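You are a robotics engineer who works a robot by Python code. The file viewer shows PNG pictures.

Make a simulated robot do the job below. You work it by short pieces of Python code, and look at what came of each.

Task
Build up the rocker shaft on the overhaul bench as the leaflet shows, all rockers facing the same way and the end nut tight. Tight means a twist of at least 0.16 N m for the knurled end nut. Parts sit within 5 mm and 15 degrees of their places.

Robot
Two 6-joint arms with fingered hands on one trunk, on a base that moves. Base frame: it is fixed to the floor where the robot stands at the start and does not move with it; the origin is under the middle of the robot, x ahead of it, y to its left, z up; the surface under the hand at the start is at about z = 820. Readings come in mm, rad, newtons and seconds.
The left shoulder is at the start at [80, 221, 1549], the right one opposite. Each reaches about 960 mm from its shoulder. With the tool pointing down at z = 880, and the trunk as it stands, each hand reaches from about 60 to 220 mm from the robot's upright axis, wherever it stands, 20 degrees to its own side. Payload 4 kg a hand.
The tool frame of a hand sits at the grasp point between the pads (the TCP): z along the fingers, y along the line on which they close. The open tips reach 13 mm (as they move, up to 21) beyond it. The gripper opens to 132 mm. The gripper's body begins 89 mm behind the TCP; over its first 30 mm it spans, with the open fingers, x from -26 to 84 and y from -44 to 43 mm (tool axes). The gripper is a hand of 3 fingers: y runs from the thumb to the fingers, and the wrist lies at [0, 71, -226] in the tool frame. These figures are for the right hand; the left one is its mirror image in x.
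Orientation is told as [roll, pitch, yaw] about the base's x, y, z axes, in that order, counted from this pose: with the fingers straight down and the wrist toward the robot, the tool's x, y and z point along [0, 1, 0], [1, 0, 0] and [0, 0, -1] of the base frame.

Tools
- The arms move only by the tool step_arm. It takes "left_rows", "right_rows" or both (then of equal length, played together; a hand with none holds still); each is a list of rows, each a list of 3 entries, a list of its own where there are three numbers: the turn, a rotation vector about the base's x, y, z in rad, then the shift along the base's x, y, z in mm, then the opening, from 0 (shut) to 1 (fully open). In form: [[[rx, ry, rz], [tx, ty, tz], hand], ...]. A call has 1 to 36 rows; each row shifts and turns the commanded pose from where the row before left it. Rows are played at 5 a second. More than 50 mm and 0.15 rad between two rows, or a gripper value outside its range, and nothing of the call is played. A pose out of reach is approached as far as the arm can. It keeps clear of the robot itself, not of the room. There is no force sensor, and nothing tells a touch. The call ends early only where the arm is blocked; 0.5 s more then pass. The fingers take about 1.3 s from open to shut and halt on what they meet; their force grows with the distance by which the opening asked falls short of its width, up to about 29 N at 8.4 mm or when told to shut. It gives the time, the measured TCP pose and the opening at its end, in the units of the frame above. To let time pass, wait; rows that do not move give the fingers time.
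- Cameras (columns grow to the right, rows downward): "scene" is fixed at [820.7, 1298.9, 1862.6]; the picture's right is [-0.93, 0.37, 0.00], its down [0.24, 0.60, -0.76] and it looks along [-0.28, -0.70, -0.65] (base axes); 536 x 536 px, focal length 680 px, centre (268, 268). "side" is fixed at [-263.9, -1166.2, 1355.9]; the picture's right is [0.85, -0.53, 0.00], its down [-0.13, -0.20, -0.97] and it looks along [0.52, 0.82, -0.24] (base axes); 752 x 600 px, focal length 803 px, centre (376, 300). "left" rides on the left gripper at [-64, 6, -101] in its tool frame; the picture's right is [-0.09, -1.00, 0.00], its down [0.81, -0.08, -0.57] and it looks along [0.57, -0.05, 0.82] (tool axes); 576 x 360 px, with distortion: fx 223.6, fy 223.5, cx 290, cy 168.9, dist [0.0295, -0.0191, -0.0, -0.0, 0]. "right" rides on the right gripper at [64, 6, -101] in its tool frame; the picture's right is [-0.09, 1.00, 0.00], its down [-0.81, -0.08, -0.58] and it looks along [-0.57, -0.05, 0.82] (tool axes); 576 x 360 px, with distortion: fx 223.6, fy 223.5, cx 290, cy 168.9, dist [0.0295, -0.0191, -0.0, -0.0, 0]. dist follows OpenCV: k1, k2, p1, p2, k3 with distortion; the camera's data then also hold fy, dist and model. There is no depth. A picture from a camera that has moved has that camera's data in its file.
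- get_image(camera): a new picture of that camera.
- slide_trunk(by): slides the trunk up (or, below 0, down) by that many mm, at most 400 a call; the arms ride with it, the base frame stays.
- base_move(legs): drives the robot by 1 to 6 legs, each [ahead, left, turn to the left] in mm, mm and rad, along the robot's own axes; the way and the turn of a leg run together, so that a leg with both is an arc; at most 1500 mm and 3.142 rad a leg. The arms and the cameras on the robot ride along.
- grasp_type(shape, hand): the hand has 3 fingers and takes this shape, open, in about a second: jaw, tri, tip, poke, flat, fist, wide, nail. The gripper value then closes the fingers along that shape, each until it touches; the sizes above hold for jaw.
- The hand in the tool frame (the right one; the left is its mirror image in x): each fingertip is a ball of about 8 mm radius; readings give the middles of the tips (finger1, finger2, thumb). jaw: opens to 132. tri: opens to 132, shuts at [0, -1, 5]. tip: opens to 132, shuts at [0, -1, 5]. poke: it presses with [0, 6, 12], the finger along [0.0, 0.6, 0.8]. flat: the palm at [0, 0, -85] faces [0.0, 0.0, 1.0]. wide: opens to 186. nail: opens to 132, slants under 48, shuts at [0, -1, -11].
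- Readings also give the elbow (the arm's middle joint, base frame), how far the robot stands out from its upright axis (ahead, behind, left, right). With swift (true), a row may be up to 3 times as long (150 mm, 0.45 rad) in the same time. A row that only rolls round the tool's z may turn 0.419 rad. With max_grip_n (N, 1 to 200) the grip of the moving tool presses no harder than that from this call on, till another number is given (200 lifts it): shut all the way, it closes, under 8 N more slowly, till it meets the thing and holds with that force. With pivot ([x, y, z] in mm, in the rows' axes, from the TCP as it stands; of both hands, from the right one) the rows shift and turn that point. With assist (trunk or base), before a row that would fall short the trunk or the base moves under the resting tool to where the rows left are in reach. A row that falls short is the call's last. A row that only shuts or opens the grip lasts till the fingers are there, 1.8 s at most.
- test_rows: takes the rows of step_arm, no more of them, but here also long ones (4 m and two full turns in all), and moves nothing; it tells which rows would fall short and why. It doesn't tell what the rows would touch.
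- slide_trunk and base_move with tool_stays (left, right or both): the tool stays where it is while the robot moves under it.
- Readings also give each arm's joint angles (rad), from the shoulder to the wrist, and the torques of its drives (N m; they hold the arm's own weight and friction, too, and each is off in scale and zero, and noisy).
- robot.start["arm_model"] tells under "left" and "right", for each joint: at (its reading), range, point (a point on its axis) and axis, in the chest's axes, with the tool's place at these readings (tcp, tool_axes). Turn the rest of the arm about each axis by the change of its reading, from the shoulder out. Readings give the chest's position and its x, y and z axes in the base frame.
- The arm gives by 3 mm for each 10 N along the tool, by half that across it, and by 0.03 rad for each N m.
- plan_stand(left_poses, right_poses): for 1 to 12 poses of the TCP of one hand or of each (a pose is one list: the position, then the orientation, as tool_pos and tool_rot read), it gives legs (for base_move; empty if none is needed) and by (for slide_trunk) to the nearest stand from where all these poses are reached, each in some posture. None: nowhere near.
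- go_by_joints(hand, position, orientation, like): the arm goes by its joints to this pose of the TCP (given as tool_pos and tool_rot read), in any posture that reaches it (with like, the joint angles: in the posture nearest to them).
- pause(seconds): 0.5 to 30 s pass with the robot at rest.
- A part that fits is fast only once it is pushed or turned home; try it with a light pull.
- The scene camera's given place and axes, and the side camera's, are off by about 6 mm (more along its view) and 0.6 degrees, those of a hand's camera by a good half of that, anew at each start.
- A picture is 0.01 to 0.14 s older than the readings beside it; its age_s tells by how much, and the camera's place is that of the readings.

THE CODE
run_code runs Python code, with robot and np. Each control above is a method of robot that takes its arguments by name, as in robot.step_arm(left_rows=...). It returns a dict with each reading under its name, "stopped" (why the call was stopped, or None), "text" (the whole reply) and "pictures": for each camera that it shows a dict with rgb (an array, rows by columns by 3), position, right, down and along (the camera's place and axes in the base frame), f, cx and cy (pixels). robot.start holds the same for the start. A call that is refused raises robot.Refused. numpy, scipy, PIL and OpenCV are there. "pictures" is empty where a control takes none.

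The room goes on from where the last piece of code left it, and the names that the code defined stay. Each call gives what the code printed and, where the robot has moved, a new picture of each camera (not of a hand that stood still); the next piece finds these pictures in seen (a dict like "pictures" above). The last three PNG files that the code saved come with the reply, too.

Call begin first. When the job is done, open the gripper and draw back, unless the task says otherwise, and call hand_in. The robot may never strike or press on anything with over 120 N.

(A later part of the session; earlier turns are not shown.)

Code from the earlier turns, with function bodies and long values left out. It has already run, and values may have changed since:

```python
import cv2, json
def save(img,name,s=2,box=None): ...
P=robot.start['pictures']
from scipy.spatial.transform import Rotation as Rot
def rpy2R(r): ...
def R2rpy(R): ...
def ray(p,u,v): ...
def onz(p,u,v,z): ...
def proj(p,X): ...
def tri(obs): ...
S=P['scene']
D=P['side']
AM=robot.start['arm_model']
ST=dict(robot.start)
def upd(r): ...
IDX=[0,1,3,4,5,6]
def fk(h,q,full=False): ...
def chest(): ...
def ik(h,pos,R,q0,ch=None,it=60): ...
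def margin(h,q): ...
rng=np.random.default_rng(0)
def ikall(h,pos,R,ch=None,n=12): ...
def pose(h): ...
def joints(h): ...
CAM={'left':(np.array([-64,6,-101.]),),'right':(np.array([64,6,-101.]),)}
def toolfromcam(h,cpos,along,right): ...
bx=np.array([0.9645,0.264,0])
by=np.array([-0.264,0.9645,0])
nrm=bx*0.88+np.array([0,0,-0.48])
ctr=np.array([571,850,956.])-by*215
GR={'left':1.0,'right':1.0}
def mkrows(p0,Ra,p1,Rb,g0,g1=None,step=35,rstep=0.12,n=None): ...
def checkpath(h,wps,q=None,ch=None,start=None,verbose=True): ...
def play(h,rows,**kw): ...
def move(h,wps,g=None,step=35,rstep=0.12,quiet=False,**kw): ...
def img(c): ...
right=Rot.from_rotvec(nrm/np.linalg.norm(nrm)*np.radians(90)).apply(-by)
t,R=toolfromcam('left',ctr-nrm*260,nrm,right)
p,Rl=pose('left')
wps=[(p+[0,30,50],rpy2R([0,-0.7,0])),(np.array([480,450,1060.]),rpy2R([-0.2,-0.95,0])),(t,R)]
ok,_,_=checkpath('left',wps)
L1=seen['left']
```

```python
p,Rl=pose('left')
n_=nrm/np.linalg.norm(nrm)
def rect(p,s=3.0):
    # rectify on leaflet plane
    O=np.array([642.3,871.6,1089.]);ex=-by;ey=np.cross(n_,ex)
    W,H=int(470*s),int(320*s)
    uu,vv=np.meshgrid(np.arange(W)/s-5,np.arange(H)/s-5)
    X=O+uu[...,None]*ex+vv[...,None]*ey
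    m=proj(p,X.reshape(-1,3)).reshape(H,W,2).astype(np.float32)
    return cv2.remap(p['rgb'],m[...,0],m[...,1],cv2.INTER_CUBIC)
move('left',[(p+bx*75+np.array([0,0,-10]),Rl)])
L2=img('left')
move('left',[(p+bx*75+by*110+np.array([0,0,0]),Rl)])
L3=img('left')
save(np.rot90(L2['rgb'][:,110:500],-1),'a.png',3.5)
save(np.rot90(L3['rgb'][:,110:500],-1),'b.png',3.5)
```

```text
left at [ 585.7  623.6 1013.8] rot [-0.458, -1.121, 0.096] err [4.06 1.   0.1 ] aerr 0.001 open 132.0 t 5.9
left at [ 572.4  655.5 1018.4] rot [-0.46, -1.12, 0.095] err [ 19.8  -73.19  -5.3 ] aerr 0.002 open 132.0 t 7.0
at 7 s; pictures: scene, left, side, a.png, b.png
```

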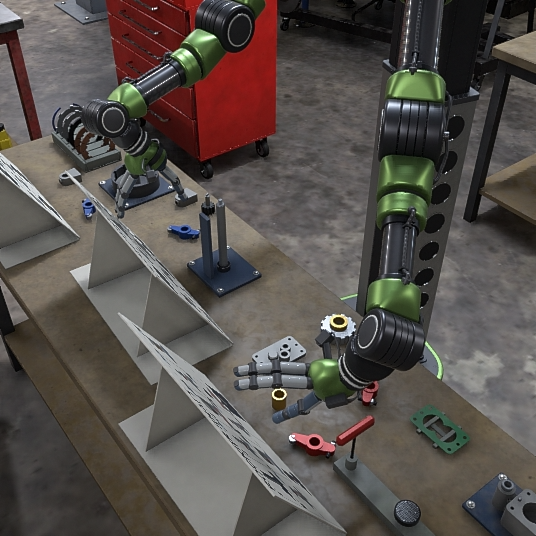

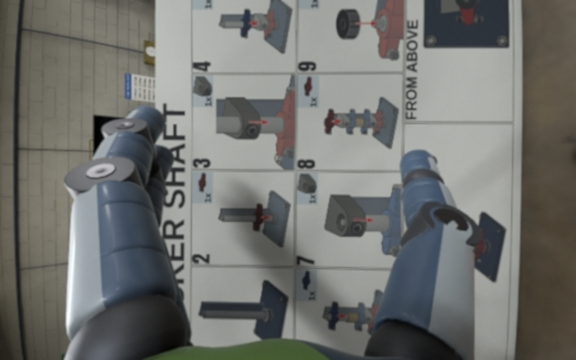

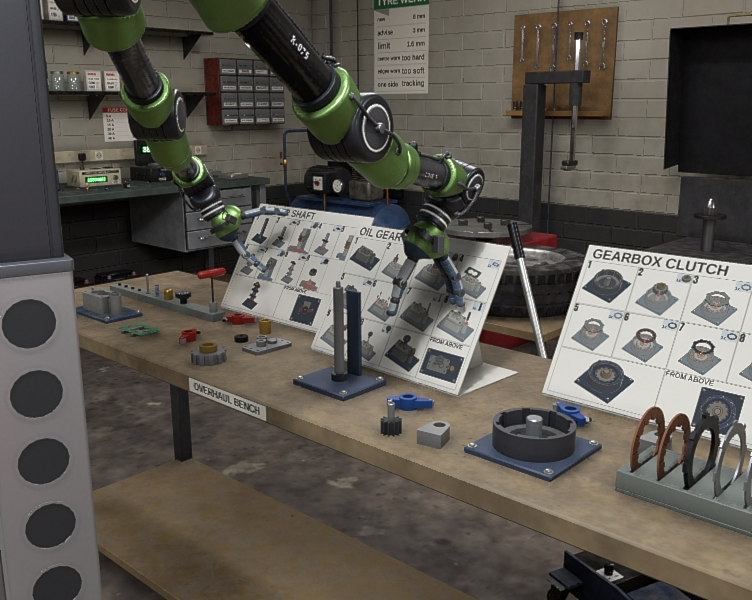

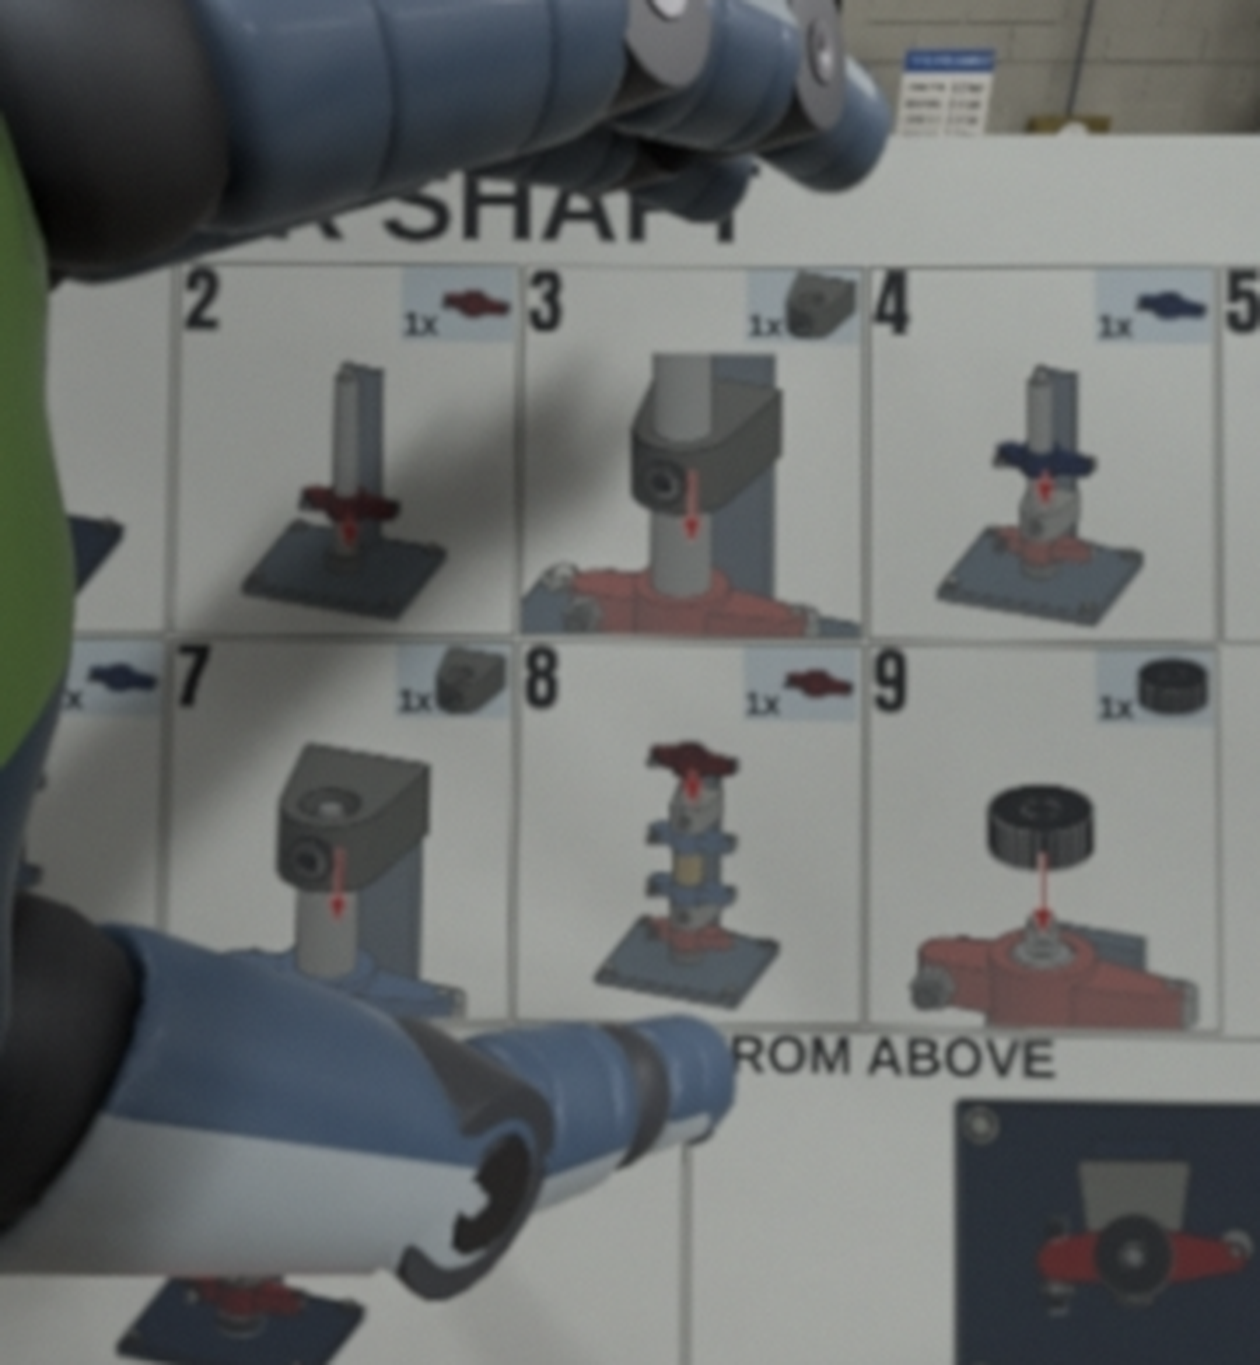

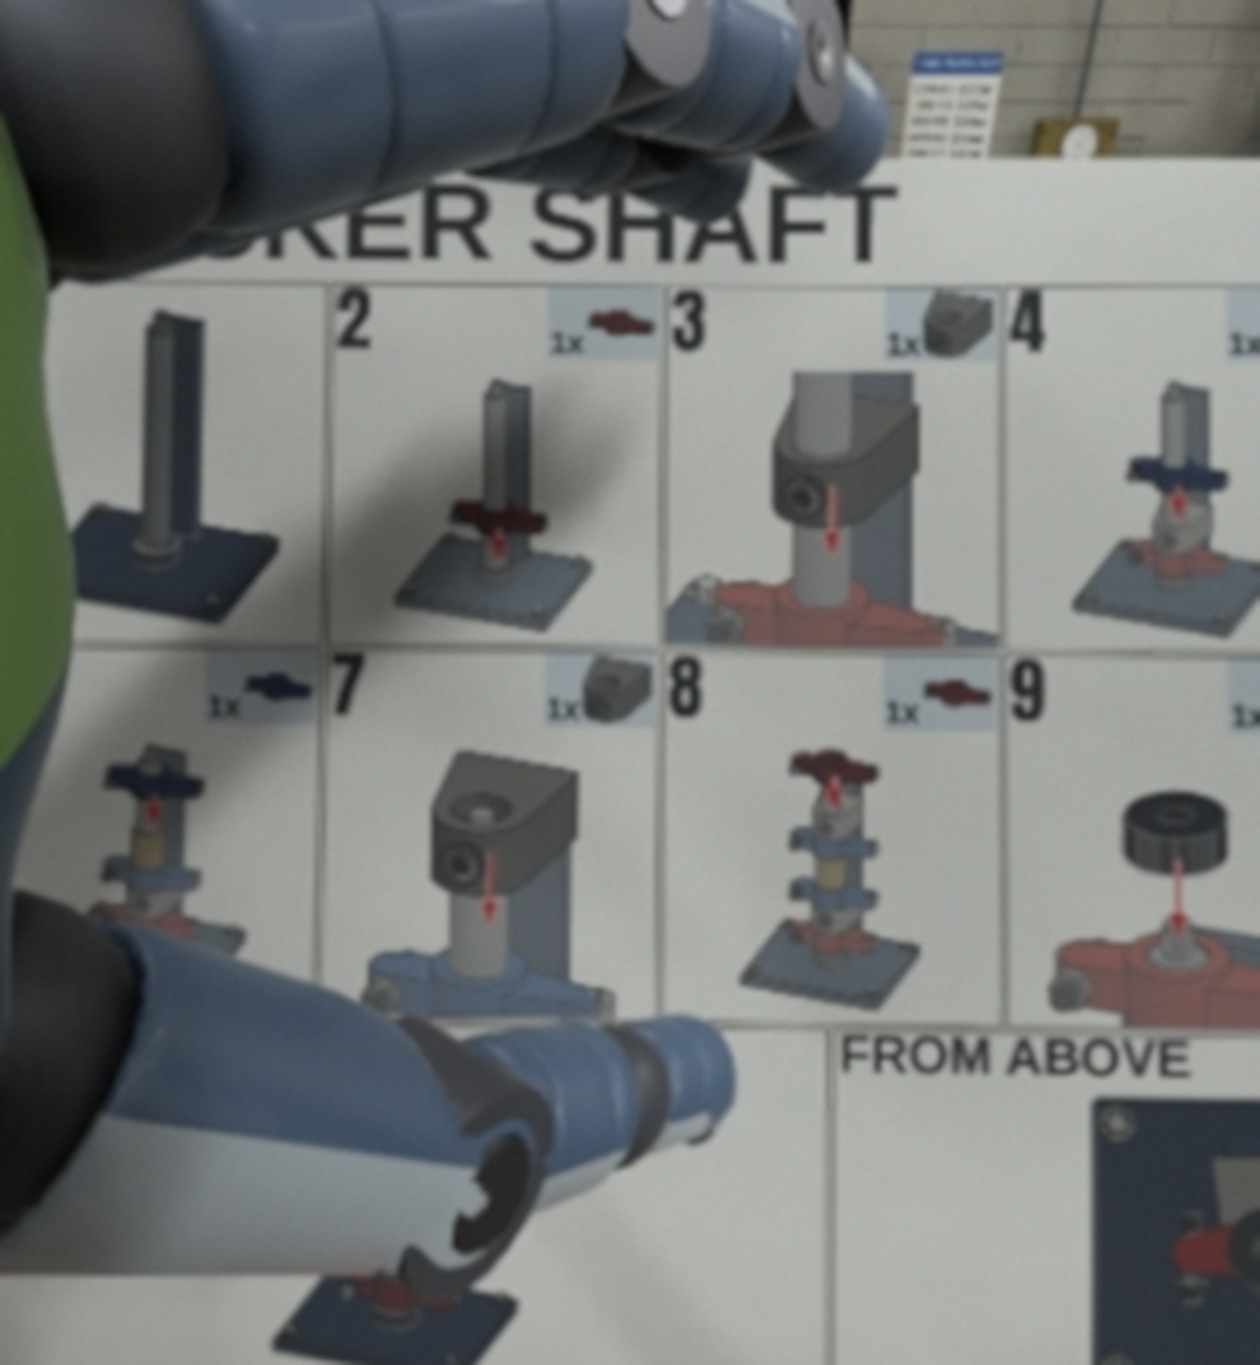

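```python
def play(h,rows,**kw):
    r=None
    for i in range(0,len(rows),36):
        r=upd(robot.step_arm(**{h+'_rows':rows[i:i+36]},**kw))
        GR[h]=rows[i:i+36][-1][2]
        extra=[l for l in r['text'].split('\n') if not l.startswith(('time','left_','right_','trunk travel','robot x','stands out','chest','left joints allow','right joints allow'))]
        if extra and any(extra): print('NOTE',extra)
        if r['stopped']:
            print('STOPPED',r['stopped']);break
        if any('short' in l for l in extra): break
    return r
p1,Rl=pose('left')
tgt=np.array([585.7,623.6,1013.8])-by*85+np.array([0,0,-15])-bx*10
ok,_,_=checkpath('left',[(tgt,Rl)])
move('left',[(tgt,Rl)])
L4=img('left')
save(np.rot90(L4['rgb'][:,150:520],-1),'a.png',3.5)
save(np.rot90(L4['rgb'][60:240,380:500],-1),'b.png',7)
move('left',[(tgt-bx*120+[0,0,50],Rl)])
```

```text
wp [598. 539. 999.] [ 0.84  0.47  0.    0.98  0.5  -1.44 -1.19] err 0.0000 margin 0.56
  ok True min margin 0.46 max jump 0.15
left at [ 597.4  537.5 1001.3] rot [-0.456, -1.121, 0.095] err [-1.1  -1.48  2.5 ] aerr 0.004 open 132.0 t 8.5
left at [ 484.6  507.1 1049.2] rot [-0.459, -1.12, 0.097] err [ 1.84 -0.2   0.4 ] aerr 0.003 open 132.0 t 10.0
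at 10 s; pictures: scene, left, side, a.png, b.png
```

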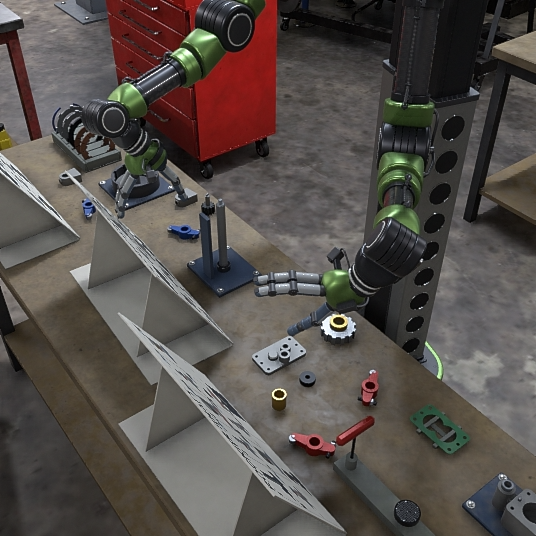

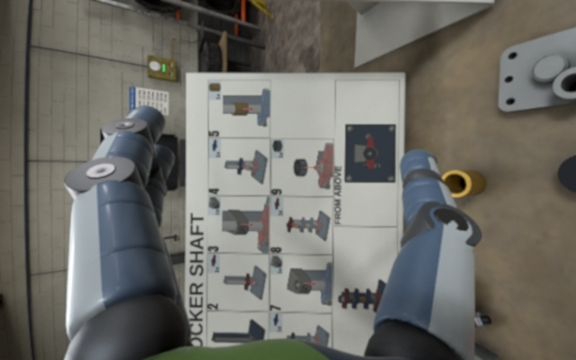

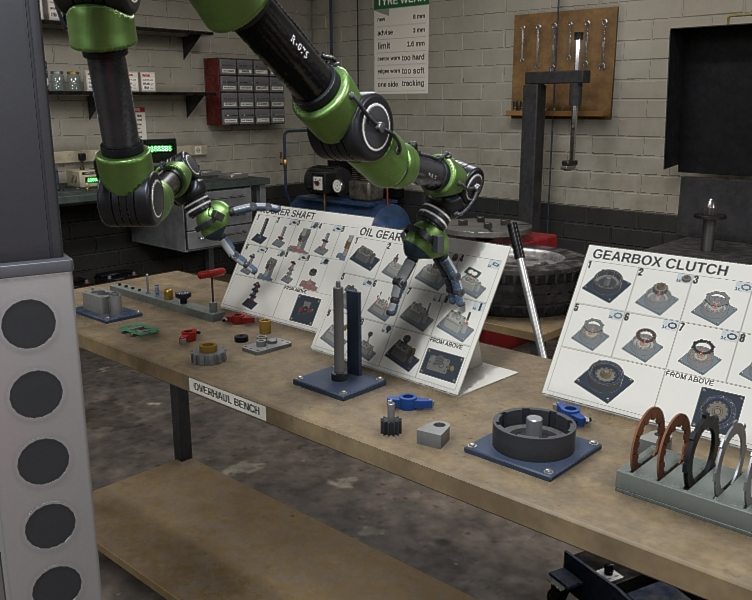

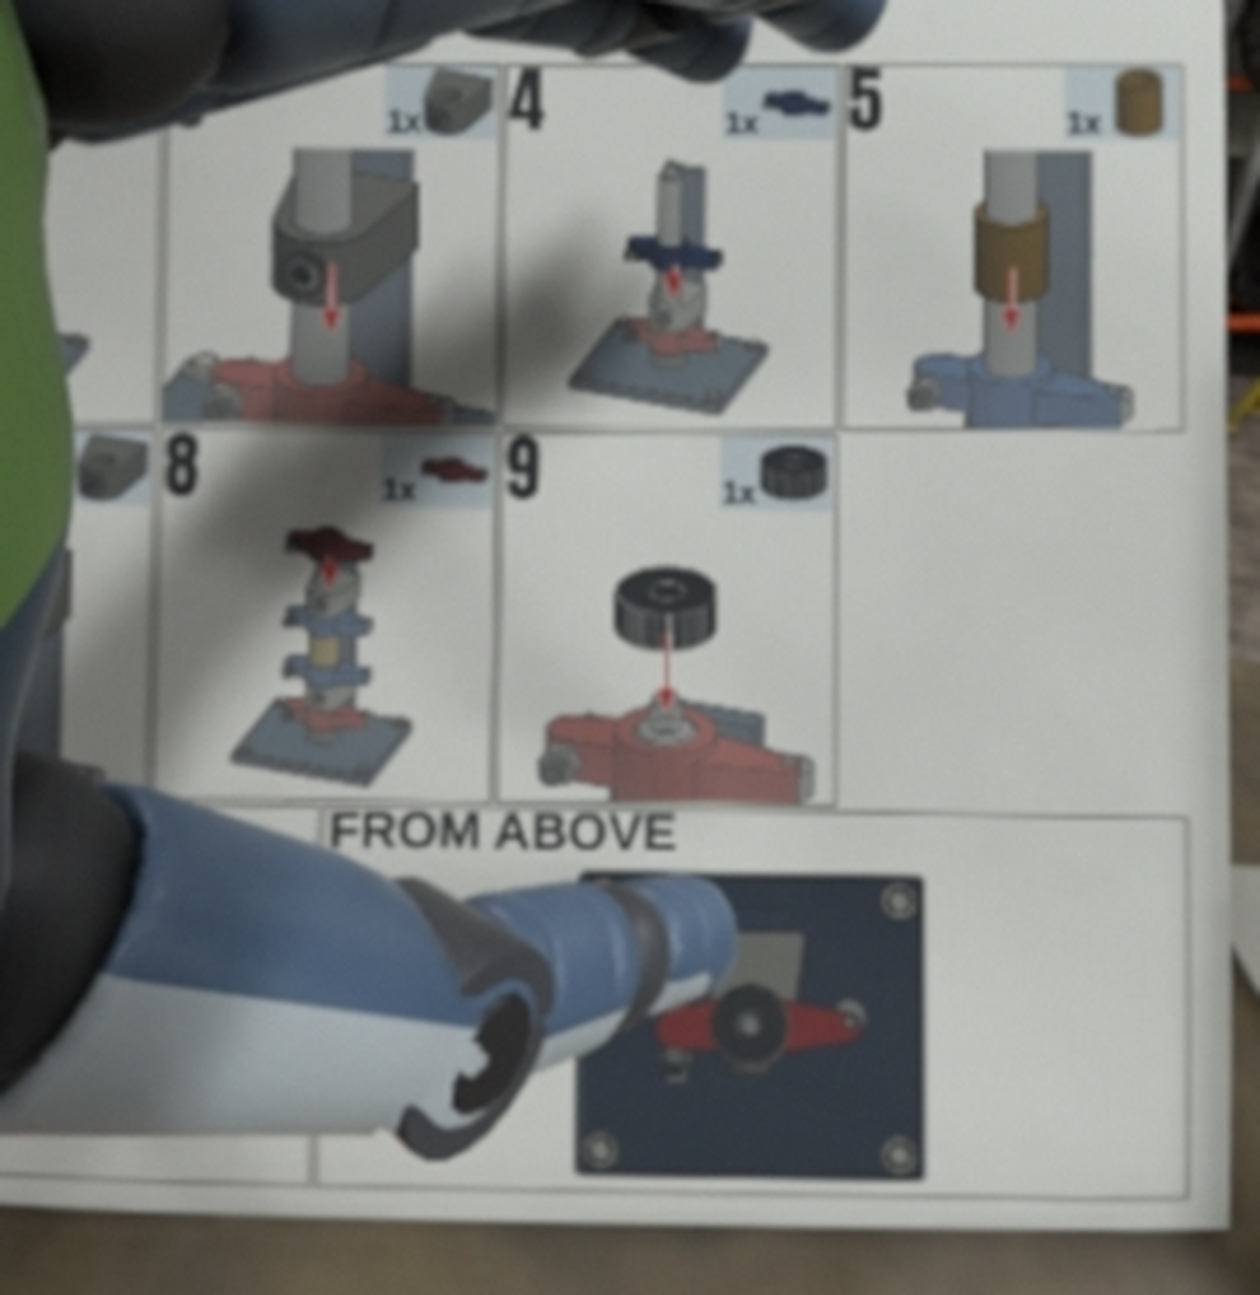

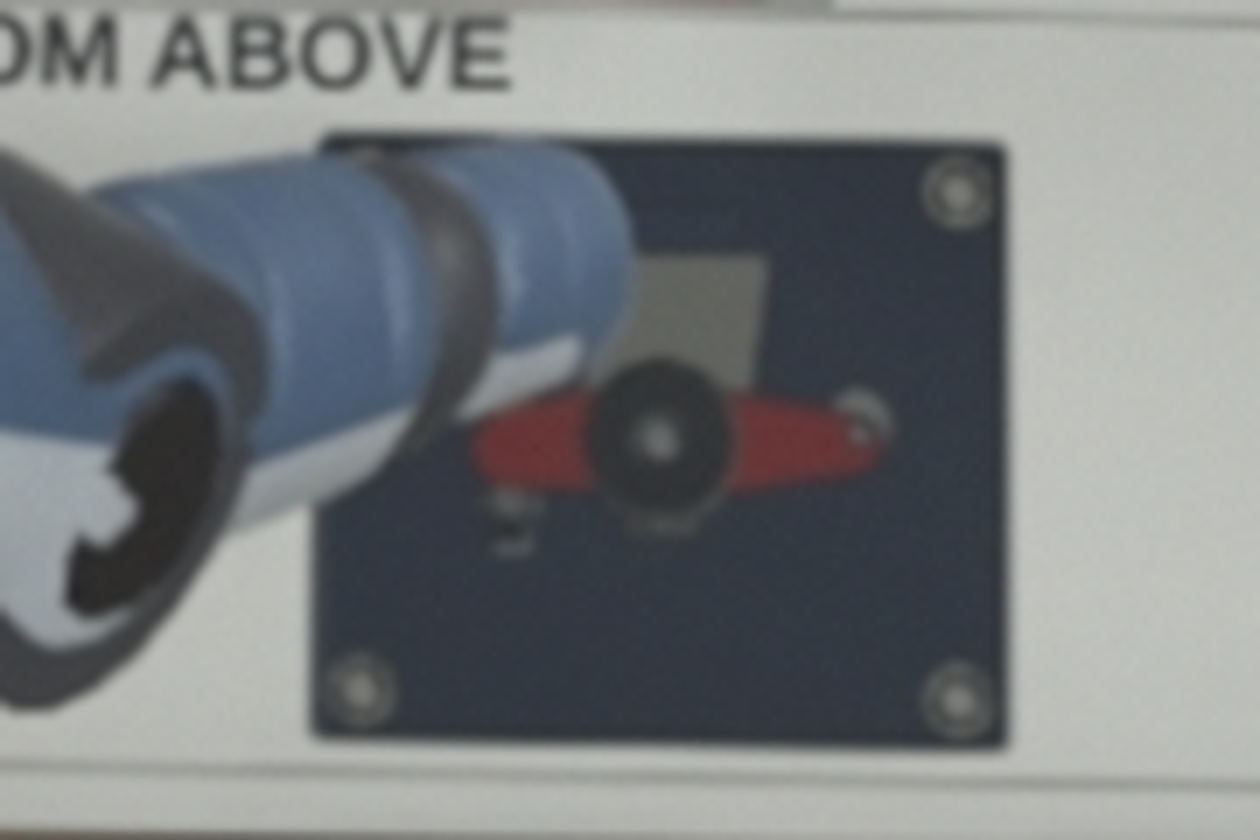

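```python
def Rw(h,psi,th):
    psi=np.radians(psi);th=np.radians(th)
    f=np.array([np.cos(psi),np.sin(psi),0]);Z=np.array([0,0,1.])
    z=-Z*np.cos(th)+f*np.sin(th); c=-f*np.cos(th)-Z*np.sin(th)
    x=c if h=='right' else -c
    return np.array([x,np.cross(z,x),z]).T
def chz(z): return (np.array([4.5,2,z]),np.eye(3))
import time
t0=time.time()
def reach(h,pos,R,z):
    best=None
    for q0 in ([0,0.3,0,1.5,0,-1,0],[0,0.3,0,1.5,1,-1,2],[0,0.3,0,1.5,-1,-1,-2],[0,0.3,0,1.5,0,-1,2],[0,0.3,0,1.5,0,-1,-2]):
        q0=np.array(q0,float);q0[0]=(1 if h=='left' else -1)*np.arctan2(pos[1]-(221 if h=='left' else -221),pos[0]-80)
        q,e=ik(h,pos,R,q0,chz(z),it=25)
        if e<2e-3 and q[5]<0: return q
    return None
for z in (1450,1350):
  for h in('left','right'):
    for th in (0,25):
      for pz in (850,1050):
        s=''
        for psi in range(-180,180,30):
            q=reach(h,[470,139,pz],Rw(h,psi+15,th),z)
            s+=' %4d:%s'%(psi+15,'  - ' if q is None else '%.2f'%margin(h,q))
        print(z,h[0],th,pz,s)
print(time.time()-t0)
```

```text
1450 l 0 850  -165:0.54 -135:0.62 -105:  -   -75:0.50  -45:0.60  -15:0.28   15:  -    45:  -    75:  -   105:  -   135:  -   165:0.21
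1450 l 0 1050  -165:0.08 -135:0.30 -105:  -   -75:0.28  -45:0.13  -15:  -    15:  -    45:  -    75:  -   105:  -   135:  -   165:  - 
1450 l 25 850  -165:0.28 -135:0.58 -105:0.18  -75:0.25  -45:0.69  -15:0.62   15:0.18   45:  -    75:  -   105:  -   135:  -   165:0.03
1450 l 25 1050  -165:  -  -135:0.17 -105:  -   -75:0.24  -45:0.20  -15:0.17   15:  -    45:  -    75:  -   105:  -   135:  -   165:  - 
1450 r 0 850  -165:0.65 -135:0.36 -105:0.13  -75:0.01  -45:  -   -15:0.02   15:0.16   45:0.40   75:0.70  105:0.51  135:  -   165:0.61
1450 r 0 1050  -165:0.22 -135:  -  -105:  -   -75:  -   -45:  -   -15:  -    15:  -    45:  -    75:0.25  105:0.31  135:  -   165:0.38
1450 r 25 850  -165:0.51 -135:  -  -105:  -   -75:  -   -45:  -   -15:0.04   15:0.29   45:0.67   75:1.04  105:0.34  135:0.14  165:0.66
1450 r 25 1050  -165:0.08 -135:  -  -105:  -   -75:  -   -45:  -   -15:  -    15:  -    45:0.26   75:0.54  105:0.40  135:  -   165:0.26
1350 l 0 850  -165:0.31 -135:0.49 -105:  -   -75:0.39  -45:0.37  -15:0.06   15:  -    45:  -    75:  -   105:  -   135:  -   165:0.00
1350 l 0 1050  -165:  -  -135:0.01 -105:  -   -75:0.03  -45:  -   -15:  -    15:  -    45:  -    75:  -   105:  -   135:  -   165:  - 
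1350 l 25 850  -165:0.08 -135:0.37 -105:0.01  -75:0.31  -45:0.41  -15:0.40   15:  -    45:  -    75:  -   105:  -   135:  -   165:  - 
1350 l 25 1050  -165:  -  -135:  -  -105:0.05  -75:0.10  -45:0.05  -15:  -    15:  -    45:  -    75:  -   105:  -   135:  -   165:  - 
1350 r 0 850  -165:0.42 -135:0.14 -105:  -   -75:  -   -45:  -   -15:  -    15:  -    45:0.18   75:0.47  105:0.40  135:  -   165:0.48
1350 r 0 1050  -165:0.03 -135:  -  -105:  -   -75:  -   -45:  -   -15:  -    15:  -    45:  -    75:0.06  105:0.21  135:  -   165:0.19
1350 r 25 850  -165:0.26 -135:0.05 -105:  -   -75:  -   -45:  -   -15:  -    15:0.09   45:0.46   75:0.77  105:0.38  135:  -   165:0.44
1350 r 25 1050  -165:  -  -135:  -  -105:  -   -75:  -   -45:  -   -15:  -    15:  -    45:0.07   75:0.28  105:0.37  135:0.01  165:0.10
14.38175892829895
at 10 s; pictures: none, as the robot has not moved
```

```python
print('oil BL',tri([(S,583/2.5,862/2.5),(D,60+755/3,180+505/3)]))
print('oil TR',tri([(S,165/2.5,428/2.5),(D,350+480/3,200+140/3)]))
print('oil BR',onz(D,350+325/3,200+583/3,822))
print('oil TL',onz(S,390/2.5,692/2.5,1089))
print('clu BL',tri([(S,200/2.5,600/2.5),(D,350+580/3,200+580/3)]))
print('clu TL',onz(D,350+718/3,200+136/3,1089))
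print('rock TR',onz(S,296/2.5,783/2.5,1089))
print('T handle',tri([(S,930/2.5,1048/2.5),(D,60+420/3,180+283/3)]),tri([(S,848/2.5,1103/2.5),(D,60+492/3,180+272/3)]))
print('drum',onz(D,350+553/3,200+655/3,865))
print('rack', onz(S,210/2.5,430/2.5,820),onz(S,303/2.5,400/2.5,820),onz(S,130/2.5,350/2.5,820))
print('ped1',tri([(S,452/2.5,492/2.5),(D,350+268/3,200+674/3)]))
print('ped2',tri([(S,162/2.5,443/2.5),(D,350+915/3,200+700/3)]))
print('gear top',tri([(S,518/2.5,487/2.5),(D,350+122/3,200+603/3)]))
print('hub',tri([(S,848/2.5,803/2.5),(D,60+444/3,180+494/3)]))
print('post top',tri([(S,512/2.5,522/2.5),(D,60+882/3,180+336/3)]))
```

```text
oil BL (array([530.62, 370.89, 823.19]), [3.8205830167098527, 3.8205830167098873])
oil TR (array([ 765.7 ,   -7.18, 1083.61]), [7.787502407415505, 7.787502407415285])
oil BR [633.54 -35.57 822.  ]
oil TL [ 672.29  410.35 1089.  ]
clu BL (array([ 765.69, -115.37,  818.21]), [8.533363383054407, 8.53336338305418])
clu TL [ 909.87  -82.81 1089.  ]
rock TR [ 751.8   474.81 1089.  ]
T handle (array([407.54, 722.62, 944.79]), [2.1068753025849083, 2.106875302585001]) (array([476.87, 739.9 , 943.4 ]), [2.801649230725084, 2.8016492307251277])
drum [ 596.72 -278.93  865.  ]
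rack [ 694.54 -410.47  820.  ] [ 583.11 -434.6   820.  ] [ 751.94 -625.02  820.  ]
ped1 (array([ 484.79, -168.41,  838.47]), [4.266400712045263, 4.266400712045088])
ped2 (array([ 754.06, -384.38,  837.39]), [6.266933072468899, 6.266933072468887])
gear top (array([ 430.22, -104.67,  871.01]), [4.008761180683961, 4.0087611806836865])
hub (array([310.11, 420.58, 855.46]), [1.31387078161266, 1.313870781612562])
post top (array([ 502.68,  132.56, 1003.38]), [2.211939996415761, 2.2119399964157114])
at 10 s; pictures: none, as the robot has not moved
```

```python
from scipy.spatial import cKDTree
def quadpts(a,b,c,d,s=8):
    a,b,c,d=map(np.array,(a,b,c,d));n=int(np.linalg.norm(b-a)/s)+2;m=int(np.linalg.norm(d-a)/s)+2
    u,v=np.meshgrid(np.linspace(0,1,n),np.linspace(0,1,m));u=u.reshape(-1,1);v=v.reshape(-1,1)
    return (a*(1-u)+b*u)*(1-v)+(d*(1-u)+c*u)*v
def cylpts(x,y,r,z0,z1,s=5):
    out=[]
    for z in np.linspace(z0,z1,int((z1-z0)/s)+2):
        for a in np.linspace(0,2*np.pi,max(6,int(2*np.pi*r/s)),endpoint=False): out.append([x+r*np.cos(a),y+r*np.sin(a),z])
    for rr in np.arange(0,r,s):
        for a in np.linspace(0,2*np.pi,max(1,int(2*np.pi*rr/s)),endpoint=False): out.append([x+rr*np.cos(a),y+rr*np.sin(a),z1])
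    return np.array(out)
OB={}
OB['rockleaf']=quadpts((500,829,822),(610,430,822),(752,472,1092),(642,872,1092))
OB['oilleaf']=quadpts((528,375,822),(634,-40,822),(770,-8,1092),(670,412,1092))
OB['cluleaf']=quadpts((762,-112,822),(875,-525,822),(1015,-490,1092),(905,-78,1092))
OB['shaft']=cylpts(470,139,9,820,1028)
OB['post']=cylpts(502,140,14,820,1006)
OB['plate']=cylpts(475,140,70,820,831)
OB['T']=np.vstack([cylpts(407+i*14,722+i*3.6,8,935,953) for i in range(6)]+[cylpts(442,731,10,820,940)])
OB['drum']=cylpts(597,-279,58,820,868)
OB['rack']=np.vstack([quadpts((583,-434,z),(694,-410,z),(752,-625,z),(640,-650,z)) for z in (850,)]+[quadpts((605,-440,z),(685,-423,z),(740,-625,z),(660,-645,z)) for z in (880,915)])
OB['gear']=cylpts(430,-105,14,820,873)
OB['hub']=cylpts(310,420,32,820,856)
OB['cover']=np.vstack([cylpts(x,y,26,820,845) for x,y in((410,435),(440,445),(470,455))])
TREES={}
def rebuild():
    TREES.clear()
    for k,v in OB.items(): TREES[k]=cKDTree(v)
rebuild()
def handsph(h,op):
    s=1 if h=='right' else -1; L=[]
    w=op/2+8
    for x,sy in((12,1),(-12,1),(0,-1)):
        for t in np.linspace(0,1,8):
            y=(w*(1-t)+32*t)+ (14*np.sin(np.pi*t)); z=5*(1-t)-89*t
            L.append([x,sy*y,z,8+4*t])
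    L+=[[0,0,-120,42],[0,15,-145,45],[64*s,6,-108,24],[40*s,6,-115,25],[0,35,-180,42],[0,71,-226,45]]
    return np.array(L)
def armsph(h,q,pos,R,op,ch=None):
    cp,cR=ch if ch is not None else chest()
    H=handsph(h,op); C=H[:,:3]@R.T+pos; r=list(H[:,3]);C=list(C)
    t,_,pts,axs=fk(h,q,True);pts=pts@cR.T+cp
    for a,b,rr in((pts[6],pts[5],50),(pts[5],pts[3],55),(pts[3],pts[1],60)):
        for u in np.linspace(0,1,max(2,int(np.linalg.norm(b-a)/35))): C.append(a*(1-u)+b*u);r.append(rr)
    return np.array(C),np.array(r)
def clear(h,q,pos,R,op,ch=None,ignore=()):
    C,r=armsph(h,q,pos,R,op,ch);out={}
    for k,T in TREES.items():
        if k in ignore: continue
        out[k]=float((T.query(C)[0]-r).min())
    if 'bench' not in ignore: out['bench']=float((C[:,2]-r-820).min())
    o='left' if h=='right' else 'right'
    if 'other' not in ignore and ch is None:
        C2,r2=armsph(o,joints(o),*pose(o),ST[o+'_opening'])
        out['other']=float((np.linalg.norm(C[:,None]-C2[None],axis=2)-r[:,None]-r2[None]).min())
    return out
def checkpath(h,wps,q=None,ch=None,start=None,verbose=True,op=None,ignore=(),minc=10):
    p,R=pose(h) if start is None else start; q=joints(h) if q is None else q; mm=9;ok=True;mj=0;cl={}
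    op=ST[h+'_opening'] if op is None else op
    for (p1,R1) in wps:
        R1=R if R1 is None else R1
        rows=mkrows(p,R,p1,R1,0,step=15,rstep=0.07);c1={}
        for r in rows:
            p=p+np.array(r[1]);R=Rot.from_rotvec(r[0]).as_matrix()@R
            qn,e=ik(h,p,R,q,ch); mj=max(mj,np.abs(qn-q).max());q=qn
            mm=min(mm,margin(h,q))
            if e>0.01: ok=False
            for k,v in clear(h,q,p,R,op,ch,ignore).items(): c1[k]=min(c1.get(k,1e9),v);cl[k]=min(cl.get(k,1e9),v)
        if verbose: print('  wp',np.round(p),q,'err %.3f'%e,'mg %.2f'%margin(h,q),{k:round(v) for k,v in c1.items() if v<50})
    if min(cl.values())<minc: ok=False
    if verbose: print('  ok',ok,'min margin %.2f'%mm,'max jump %.2f'%mj)
    return ok,mm,q
def go(h,wps,ignore=(),minc=10,verbose=False,**kw):
    wps=[(np.array(a,float),b) for a,b in wps]
    op=max(ST[h+'_opening'],132*kw.get('g',0)) if kw.get('g') is not None else None
    ok,mm,q=checkpath(h,wps,ignore=ignore,minc=minc,verbose=verbose,op=op)
    if not ok:
        if not verbose: checkpath(h,wps,ignore=ignore,minc=minc,op=op)
        raise RuntimeError('path not ok')
    return move(h,wps,**kw)
VIEWS={'left':[],'right':[]}
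def snap(h,keep=True):
    p=img(h);p['tool']=pose(h);p['q']=joints(h);p['tips']=np.array(ST[h+'_fingertips']);p['h']=h
    if keep: VIEWS[h].append(p)
    return p
wps=[([440,500,1010],Rw('left',-70,10)),([420,560,970],Rw('left',-70,-15)),([440,600,990],Rw('left',-100,-20)),([360,560,960],Rw('left',-45,-15))]
checkpath('left',wps)
```

```text
wp [ 440.  500. 1010.] [ 0.81  0.1   0.    1.76  0.43 -1.28 -3.  ] err 0.561 mg 0.00 {}
  wp [420. 560. 970.] [ 0.72  0.06  0.    1.69  0.06 -1.01 -3.  ] err 0.649 mg 0.00 {}
  wp [440. 600. 990.] [ 0.83  0.26  0.    1.58  0.44 -1.21 -3.  ] err 1.355 mg 0.00 {}
  wp [360. 560. 960.] [ 0.74 -0.04  0.    1.74 -0.27 -1.01 -3.  ] err 0.132 mg 0.00 {}
  ok False min margin 0.00 max jump 0.07
at 10 s; pictures: none, as the robot has not moved
```

```python
def rmap(h,pos,th,z,psis=range(-180,180,15)):
    s=''
    for psi in psis:
        q=reach(h,pos,Rw(h,psi,th),z)
        if q is not None: s+=' %d:%.2f(%.1f)'%(psi,margin(h,q),q[6])
    print(h[0],pos,'th',th,'z',z,s)
for h in('left','right'):
    for th in (0,25):
        for pz in (850,1050):
            rmap(h,[470,139,pz],th,1549)
for pos in ([480,662,835],[329,588,835],[425,516,830]):
    for z in (1549,1400): rmap('left',pos,0,z)
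```

```text
l [470, 139, 850] th 0 z 1549  -180:0.60(1.5) -165:0.77(1.7) -150:0.94(1.9) -135:0.79(2.2) -120:0.41(2.6) -90:0.24(-2.8) -75:0.65(-2.4) -60:0.97(-2.0) -45:0.84(-1.8) -30:0.67(-1.6) -15:0.51(-1.3) 0:0.36(-1.1) 15:0.24(-0.9) 30:0.15(-0.7) 45:0.07(-0.5) 60:0.03(-0.3) 75:0.01(-0.0) 90:0.02(0.2) 105:0.05(0.4) 120:0.11(0.6) 135:0.20(0.9) 150:0.31(1.1) 165:0.45(1.3)
l [470, 139, 1050] th 0 z 1549  -180:0.15(1.9) -165:0.31(2.1) -150:0.46(2.3) -135:0.49(2.5) -120:0.22(2.8) -90:0.10(-2.9) -75:0.39(-2.6) -60:0.51(-2.4) -45:0.37(-2.1) -30:0.21(-1.9) -15:0.06(-1.7)
l [470, 139, 850] th 25 z 1549  -180:0.42(1.6) -165:0.52(1.8) -150:0.64(2.0) -135:0.79(2.2) -120:0.65(2.4) -105:0.41(2.6) -90:0.08(2.9) -75:0.16(-2.8) -60:0.84(-2.2) -45:0.94(-1.6) -30:0.96(-1.2) -15:0.82(-1.0) 0:0.59(-0.8) 15:0.40(-0.6) 30:0.24(-0.4) 45:0.13(-0.1) 60:0.06(0.1) 75:0.03(0.3) 90:0.05(0.5) 105:0.11(0.7) 120:0.18(0.9) 135:0.24(1.1) 150:0.29(1.3) 165:0.34(1.4)
l [470, 139, 1050] th 25 z 1549  -165:0.08(2.3) -150:0.22(2.4) -135:0.37(2.6) -120:0.22(2.8) -105:0.00(3.0) -75:0.31(-2.7) -60:0.42(-2.3) -45:0.41(-2.0) -30:0.43(-1.6) -15:0.40(-1.4) 0:0.18(-1.2)
r [470, 139, 850] th 0 z 1549  -180:0.88(1.9) -165:0.77(1.6) -150:0.63(1.4) -135:0.41(1.1) 45:0.50(-1.2) 60:0.68(-1.4) 75:0.81(-1.7) 90:0.90(-2.0) 105:0.70(-2.3) 120:0.28(-2.7) 150:0.41(2.6) 165:0.81(2.2)
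r [470, 139, 1050] th 0 z 1549  -180:0.56(2.3) -165:0.42(2.0) -150:0.28(1.8) -135:0.14(1.6) 30:0.04(-1.5) 45:0.18(-1.7) 60:0.32(-1.9) 75:0.46(-2.1) 90:0.59(-2.3) 105:0.40(-2.6) 120:0.11(-2.9) 150:0.20(2.8) 165:0.48(2.5)
r [470, 139, 850] th 25 z 1549  0:0.35(-0.2) 15:0.55(-0.5) 30:0.70(-0.7) 45:0.90(-1.0) 60:1.03(-1.2) 75:1.10(-1.6) 90:0.93(-2.1) 105:0.27(-2.7) 120:0.03(3.0) 135:0.44(2.6) 150:0.59(2.2)
r [470, 139, 1050] th 25 z 1549  -180:0.39(2.4) -165:0.26(2.1) -150:0.15(1.9) -135:0.05(1.7) 15:0.09(-1.0) 30:0.27(-1.2) 45:0.46(-1.4) 60:0.64(-1.7) 75:0.77(-1.9) 90:0.73(-2.3) 105:0.38(-2.6) 120:0.05(-3.0) 150:0.22(2.8) 165:0.44(2.6)
l [480, 662, 835] th 0 z 1549  -60:0.31(2.3) -45:0.00(3.0) -30:0.36(-2.6)
l [480, 662, 835] th 0 z 1400  -165:0.23(0.8) -150:0.32(1.1) -135:0.41(1.4) -120:0.53(1.6) -105:0.66(1.9) -90:0.80(2.1) -75:0.60(2.4) -60:0.28(2.7) -30:0.15(-2.9) -15:0.49(-2.5) 0:0.79(-2.2) 15:0.71(-2.0) 30:0.58(-1.7) 45:0.45(-1.5) 60:0.35(-1.2) 75:0.29(-1.0)
l [329, 588, 835] th 0 z 1549  -180:0.23(0.5) -165:0.28(0.7) -150:0.36(0.9) -135:0.47(1.1) -120:0.60(1.3) -105:0.73(1.5) -90:0.75(1.8) -75:0.77(2.0) -60:0.65(2.4) -45:0.22(2.8) -15:0.47(-2.5) 0:0.84(-2.2) 15:0.99(-1.9) 30:0.83(-1.6) 45:0.67(-1.4) 60:0.53(-1.2) 75:0.41(-1.0) 90:0.32(-0.8) 105:0.25(-0.6) 120:0.21(-0.4) 135:0.20(-0.2) 150:0.20(0.1) 165:0.21(0.3)
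l [329, 588, 835] th 0 z 1400  -135:0.09(1.4) -120:0.24(1.6) -105:0.40(1.8) -90:0.56(2.0) -75:0.70(2.3) -60:0.43(2.6) -45:0.11(2.9) -15:0.29(-2.7) 0:0.59(-2.4) 15:0.63(-2.2) 30:0.47(-1.9) 45:0.31(-1.7) 60:0.16(-1.5) 75:0.02(-1.3)
l [425, 516, 830] th 0 z 1549  -180:0.34(0.7) -165:0.41(0.9) -150:0.51(1.1) -135:0.63(1.3) -120:0.78(1.5) -105:0.94(1.7) -90:0.99(2.0) -75:0.65(2.3) -60:0.22(2.8) -45:0.01(-3.0) -30:0.49(-2.5) -15:0.86(-2.1) 0:1.01(-1.8) 15:0.84(-1.6) 30:0.69(-1.4) 45:0.55(-1.2) 60:0.44(-1.0) 75:0.36(-0.8) 90:0.32(-0.5) 105:0.30(-0.3) 120:0.32(-0.1) 135:0.29(0.1) 150:0.31(0.3) 165:0.31(0.5)
l [425, 516, 830] th 0 z 1400  -150:0.12(1.4) -135:0.27(1.6) -120:0.42(1.8) -105:0.58(2.0) -90:0.71(2.3) -75:0.43(2.6) -60:0.10(2.9) -30:0.30(-2.7) -15:0.60(-2.4) 0:0.64(-2.1) 15:0.49(-1.9) 30:0.33(-1.7) 45:0.18(-1.5) 60:0.03(-1.3)
at 10 s; pictures: none, as the robot has not moved
```

```python
views=[([420,500,990],Rw('left',10,5)),([440,530,950],Rw('left',5,-10)),([400,600,960],Rw('left',25,-10)),([340,560,930],Rw('left',30,-10)),([380,520,930],Rw('left',60,0))]
ok,_,_=checkpath('left',views)
if ok:
    for w in views:
        move('left',[w]);snap('left')
    ims=[v['rgb'] for v in VIEWS['left']]
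    save(np.vstack([np.hstack(ims[0:2]),np.hstack(ims[2:4])]),'a.png',1.5)
```

```text
wp [420. 500. 990.] [ 0.55  0.03  0.    1.77 -0.62 -1.45 -1.95] err 0.000 mg 0.56 {}
  wp [440. 530. 950.] [ 0.54  0.24  0.    1.37 -0.7  -1.45 -2.06] err 0.000 mg 0.56 {}
  wp [400. 600. 960.] [ 0.71  0.35  0.    1.25 -0.71 -1.55 -1.91] err 0.000 mg 0.46 {}
  wp [340. 560. 930.] [ 0.73  0.17  0.    1.42 -0.72 -1.58 -1.85] err 0.000 mg 0.43 {}
  wp [380. 520. 930.] [ 0.63  0.18  0.    1.42 -0.66 -1.85 -1.26] err 0.000 mg 0.16 {}
  ok True min margin 0.16 max jump 0.11
left at [418.6 502.  989.2] rot [0.082, 0.004, -1.398] err [-1.4  2.  -0.8] aerr 0.007 open 132.0 t 13.9
left at [441.7 529.  952.5] rot [-0.174, -0.001, -1.486] err [ 1.7 -1.   2.5] aerr 0.003 open 132.0 t 15.1
left at [397.7 601.5 953.6] rot [-0.172, 0.001, -1.134] err [-2.3  1.5 -6.4] aerr 0.003 open 132.0 t 16.3
left at [341.3 560.1 935. ] rot [-0.172, 0.002, -1.047] err [1.3 0.1 5. ] aerr 0.003 open 132.0 t 17.5
left at [379.  520.  927.3] rot [-0.006, -0.004, -0.521] err [-1.   0.  -2.7] aerr 0.008 open 132.0 t 19.0
at 19 s; pictures: scene, left, side, a.png
```

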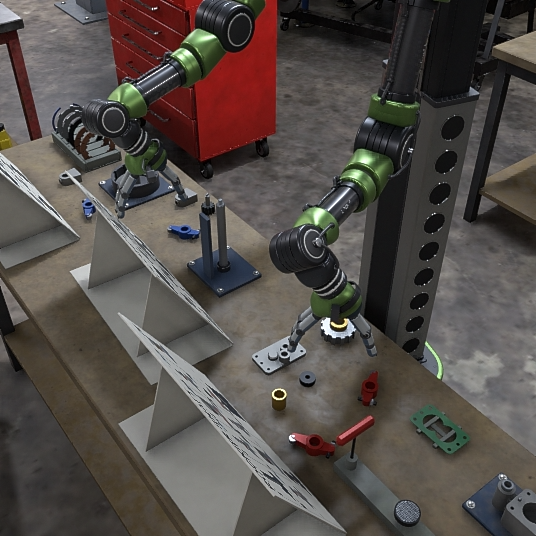

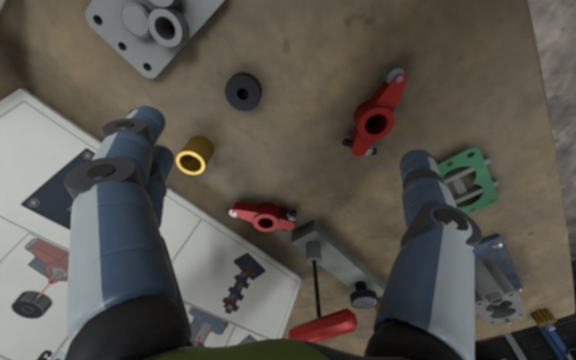

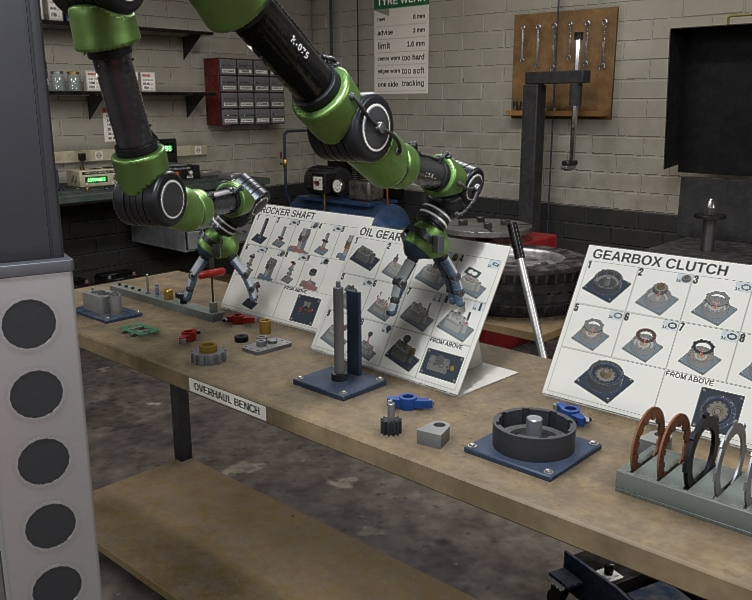

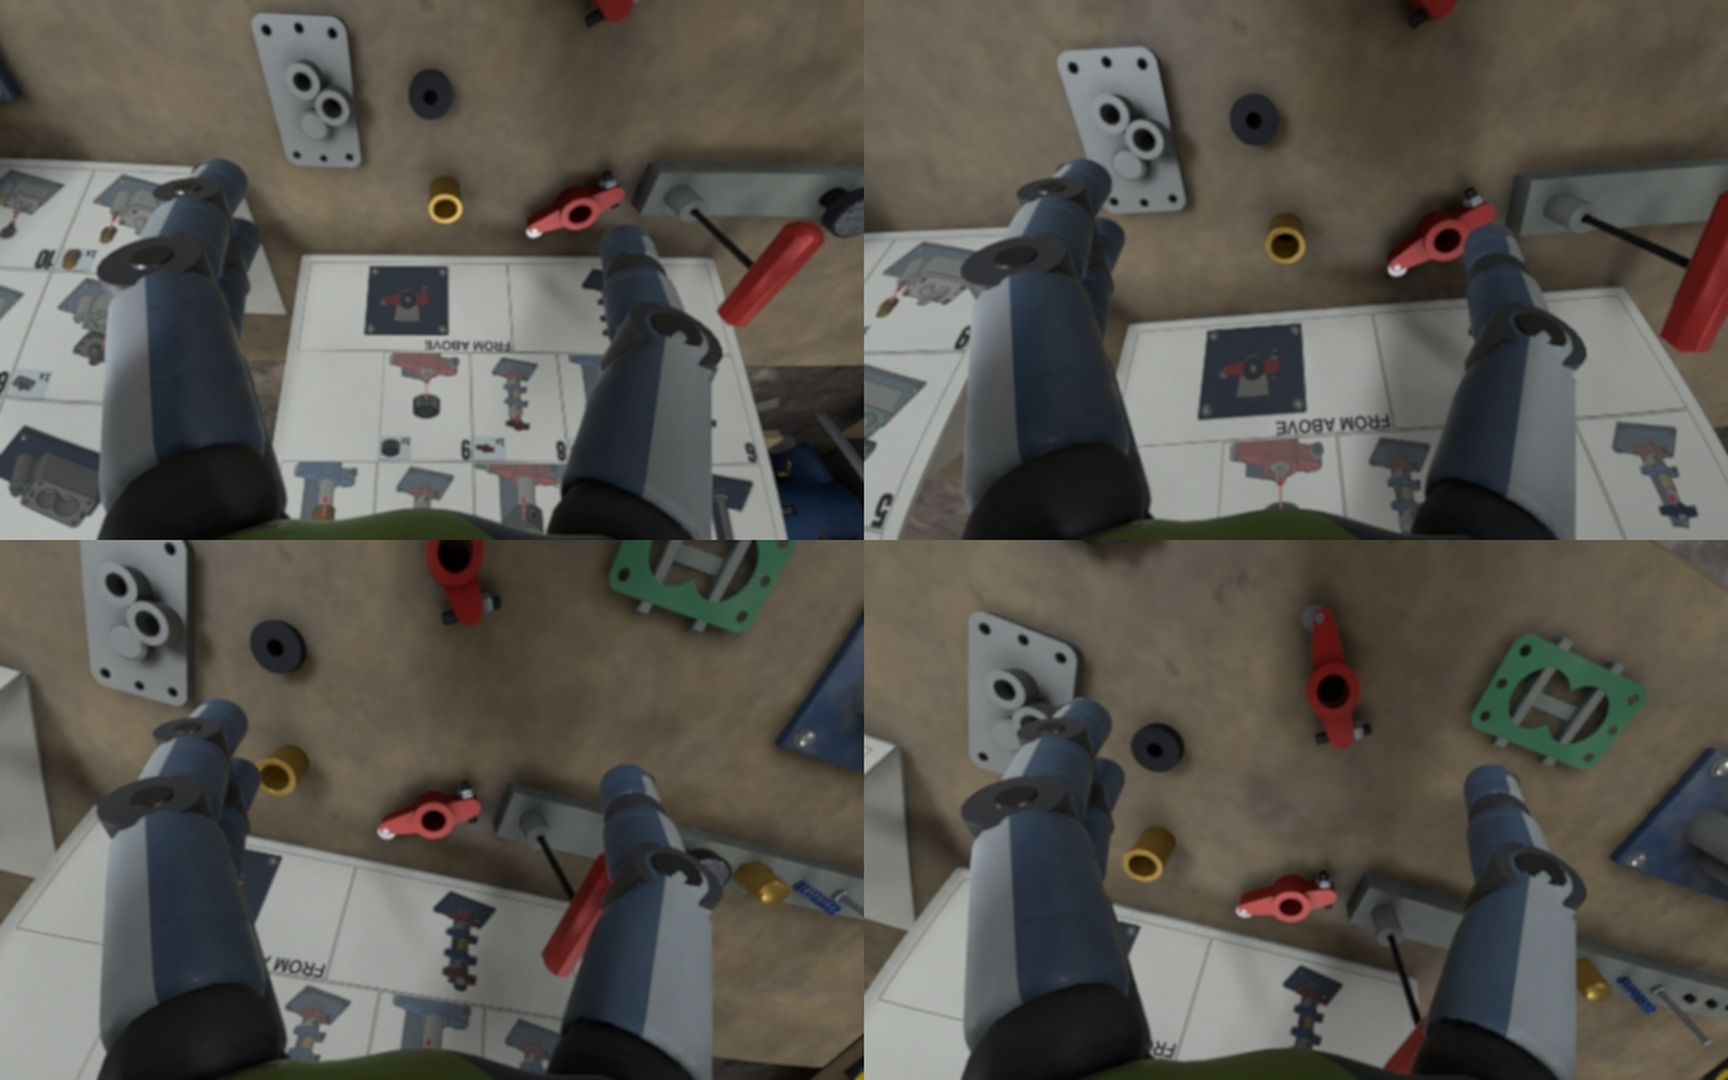

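```python
for v in VIEWS['left']: print(v['tool'][0],v['age_s'])
r=upd(robot.pause(seconds=1.0));print(pose('left')[0],ST['left_tool_rot'],ST['chest position'])
def rel(h,d,rv=(0,0,0),n=1,g=None,pr=True,**kw):
    g=GR[h] if g is None else g
    p0,R0_=pose(h)
    r=play(h,[[(np.array(rv)/n).tolist(),(np.array(d,float)/n).tolist(),g]]*n,**kw)
    p1,R1=pose(h)
    if pr: print('cmd',np.array(d),'got',p1-p0,'rot',np.round(Rot.from_matrix(R1@R0_.T).as_rotvec()*1000,0),'pos',p1,'open',ST[h+'_opening'],'t',ST['time'])
    return r
for d in ([0,0,0],[0,0,1],[0,0,1],[0,0,1],[0,0,5],[0,0,-1],[0,0,-1],[0,0,-1],[1,0,0],[1,0,0],[-1,0,0],[-1,0,0],[0,1,0],[0,1,0],[0,-1,0],[0,-1,0],[0,0,30],[0,0,0],[0,0,-30],[0,0,0]):
    rel('left',d)
```

```text
[418.6 502.  989.2] 0.034
[441.7 529.  952.5] 0.038
[397.7 601.5 953.6] 0.042
[341.3 560.1 935. ] 0.046
[379.  520.  927.3] 0.018
[379.1 520.3 927.4] [-0.005, -0.009, -0.522] [4.3, 1.7, 1548.4]
cmd [0 0 0] got [ 0.  -0.1  0. ] rot [0. 0. 0.] pos [379.1 520.2 927.4] open 132.0 t 20.3
cmd [0 0 1] got [ 0.6 -1.3  2.1] rot [0. 0. 0.] pos [379.7 518.9 929.5] open 132.0 t 20.8
cmd [0 0 1] got [0.8 0.9 0.1] rot [0. 0. 0.] pos [380.5 519.8 929.6] open 132.0 t 21.2
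cmd [0 0 1] got [-1.6  0.1  2.2] rot [0. 0. 0.] pos [378.9 519.9 931.8] open 132.0 t 21.8
cmd [0 0 5] got [ 0.1 -0.7  5. ] rot [0. 0. 0.] pos [379.  519.2 936.8] open 132.0 t 22.3
cmd [ 0  0 -1] got [0. 0. 0.] rot [0. 0. 0.] pos [379.  519.2 936.8] open 132.0 t 22.6
cmd [ 0  0 -1] got [ 2.1  0.6 -1.3] rot [-1.  3. -0.] pos [381.1 519.8 935.5] open 132.0 t 23.1
cmd [ 0  0 -1] got [-0.4  0.1 -0.3] rot [ 1. -0. -1.] pos [380.7 519.9 935.2] open 132.0 t 23.8
cmd [1 0 0] got [ 1.2  0.6 -2.4] rot [0. 2. 2.] pos [381.9 520.5 932.8] open 132.0 t 24.4
cmd [1 0 0] got [ 0.4 -1.5  1.4] rot [-0. -2. -2.] pos [382.3 519.  934.2] open 132.0 t 25.0
cmd [-1  0  0] got [-0.6  1.  -1.2] rot [0. 0. 0.] pos [381.7 520.  933. ] open 132.0 t 25.6
cmd [-1  0  0] got [-0.3  0.   0. ] rot [0. 0. 0.] pos [381.4 520.  933. ] open 132.0 t 25.8
cmd [0 1 0] got [-0.9  0.1  0.3] rot [0. 0. 0.] pos [380.5 520.1 933.3] open 132.0 t 26.1
cmd [0 1 0] got [0.1 0.9 0. ] rot [-0. -0.  1.] pos [380.6 521.  933.3] open 132.0 t 26.7
cmd [ 0 -1  0] got [ 0.3 -0.5 -0.1] rot [1. 0. 0.] pos [380.9 520.5 933.2] open 132.0 t 27.0
cmd [ 0 -1  0] got [-0.7  0.4 -1. ] rot [0. 0. 0.] pos [380.2 520.9 932.2] open 132.0 t 27.3
cmd [ 0  0 30] got [-1.4 -2.4 32. ] rot [0. 0. 0.] pos [378.8 518.5 964.2] open 132.0 t 28.3
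cmd [0 0 0] got [ 0.  -0.1  0.1] rot [0. 0. 0.] pos [378.8 518.4 964.3] open 132.0 t 28.5
cmd [  0   0 -30] got [  1.1   2.4 -30.1] rot [-2.  2. -0.] pos [379.9 520.8 934.2] open 132.0 t 29.3
cmd [0 0 0] got [-0.4 -0.3  0.2] rot [ 1. -3.  0.] pos [379.5 520.5 934.4] open 132.0 t 29.5
at 30 s; pictures: scene, left, side
```

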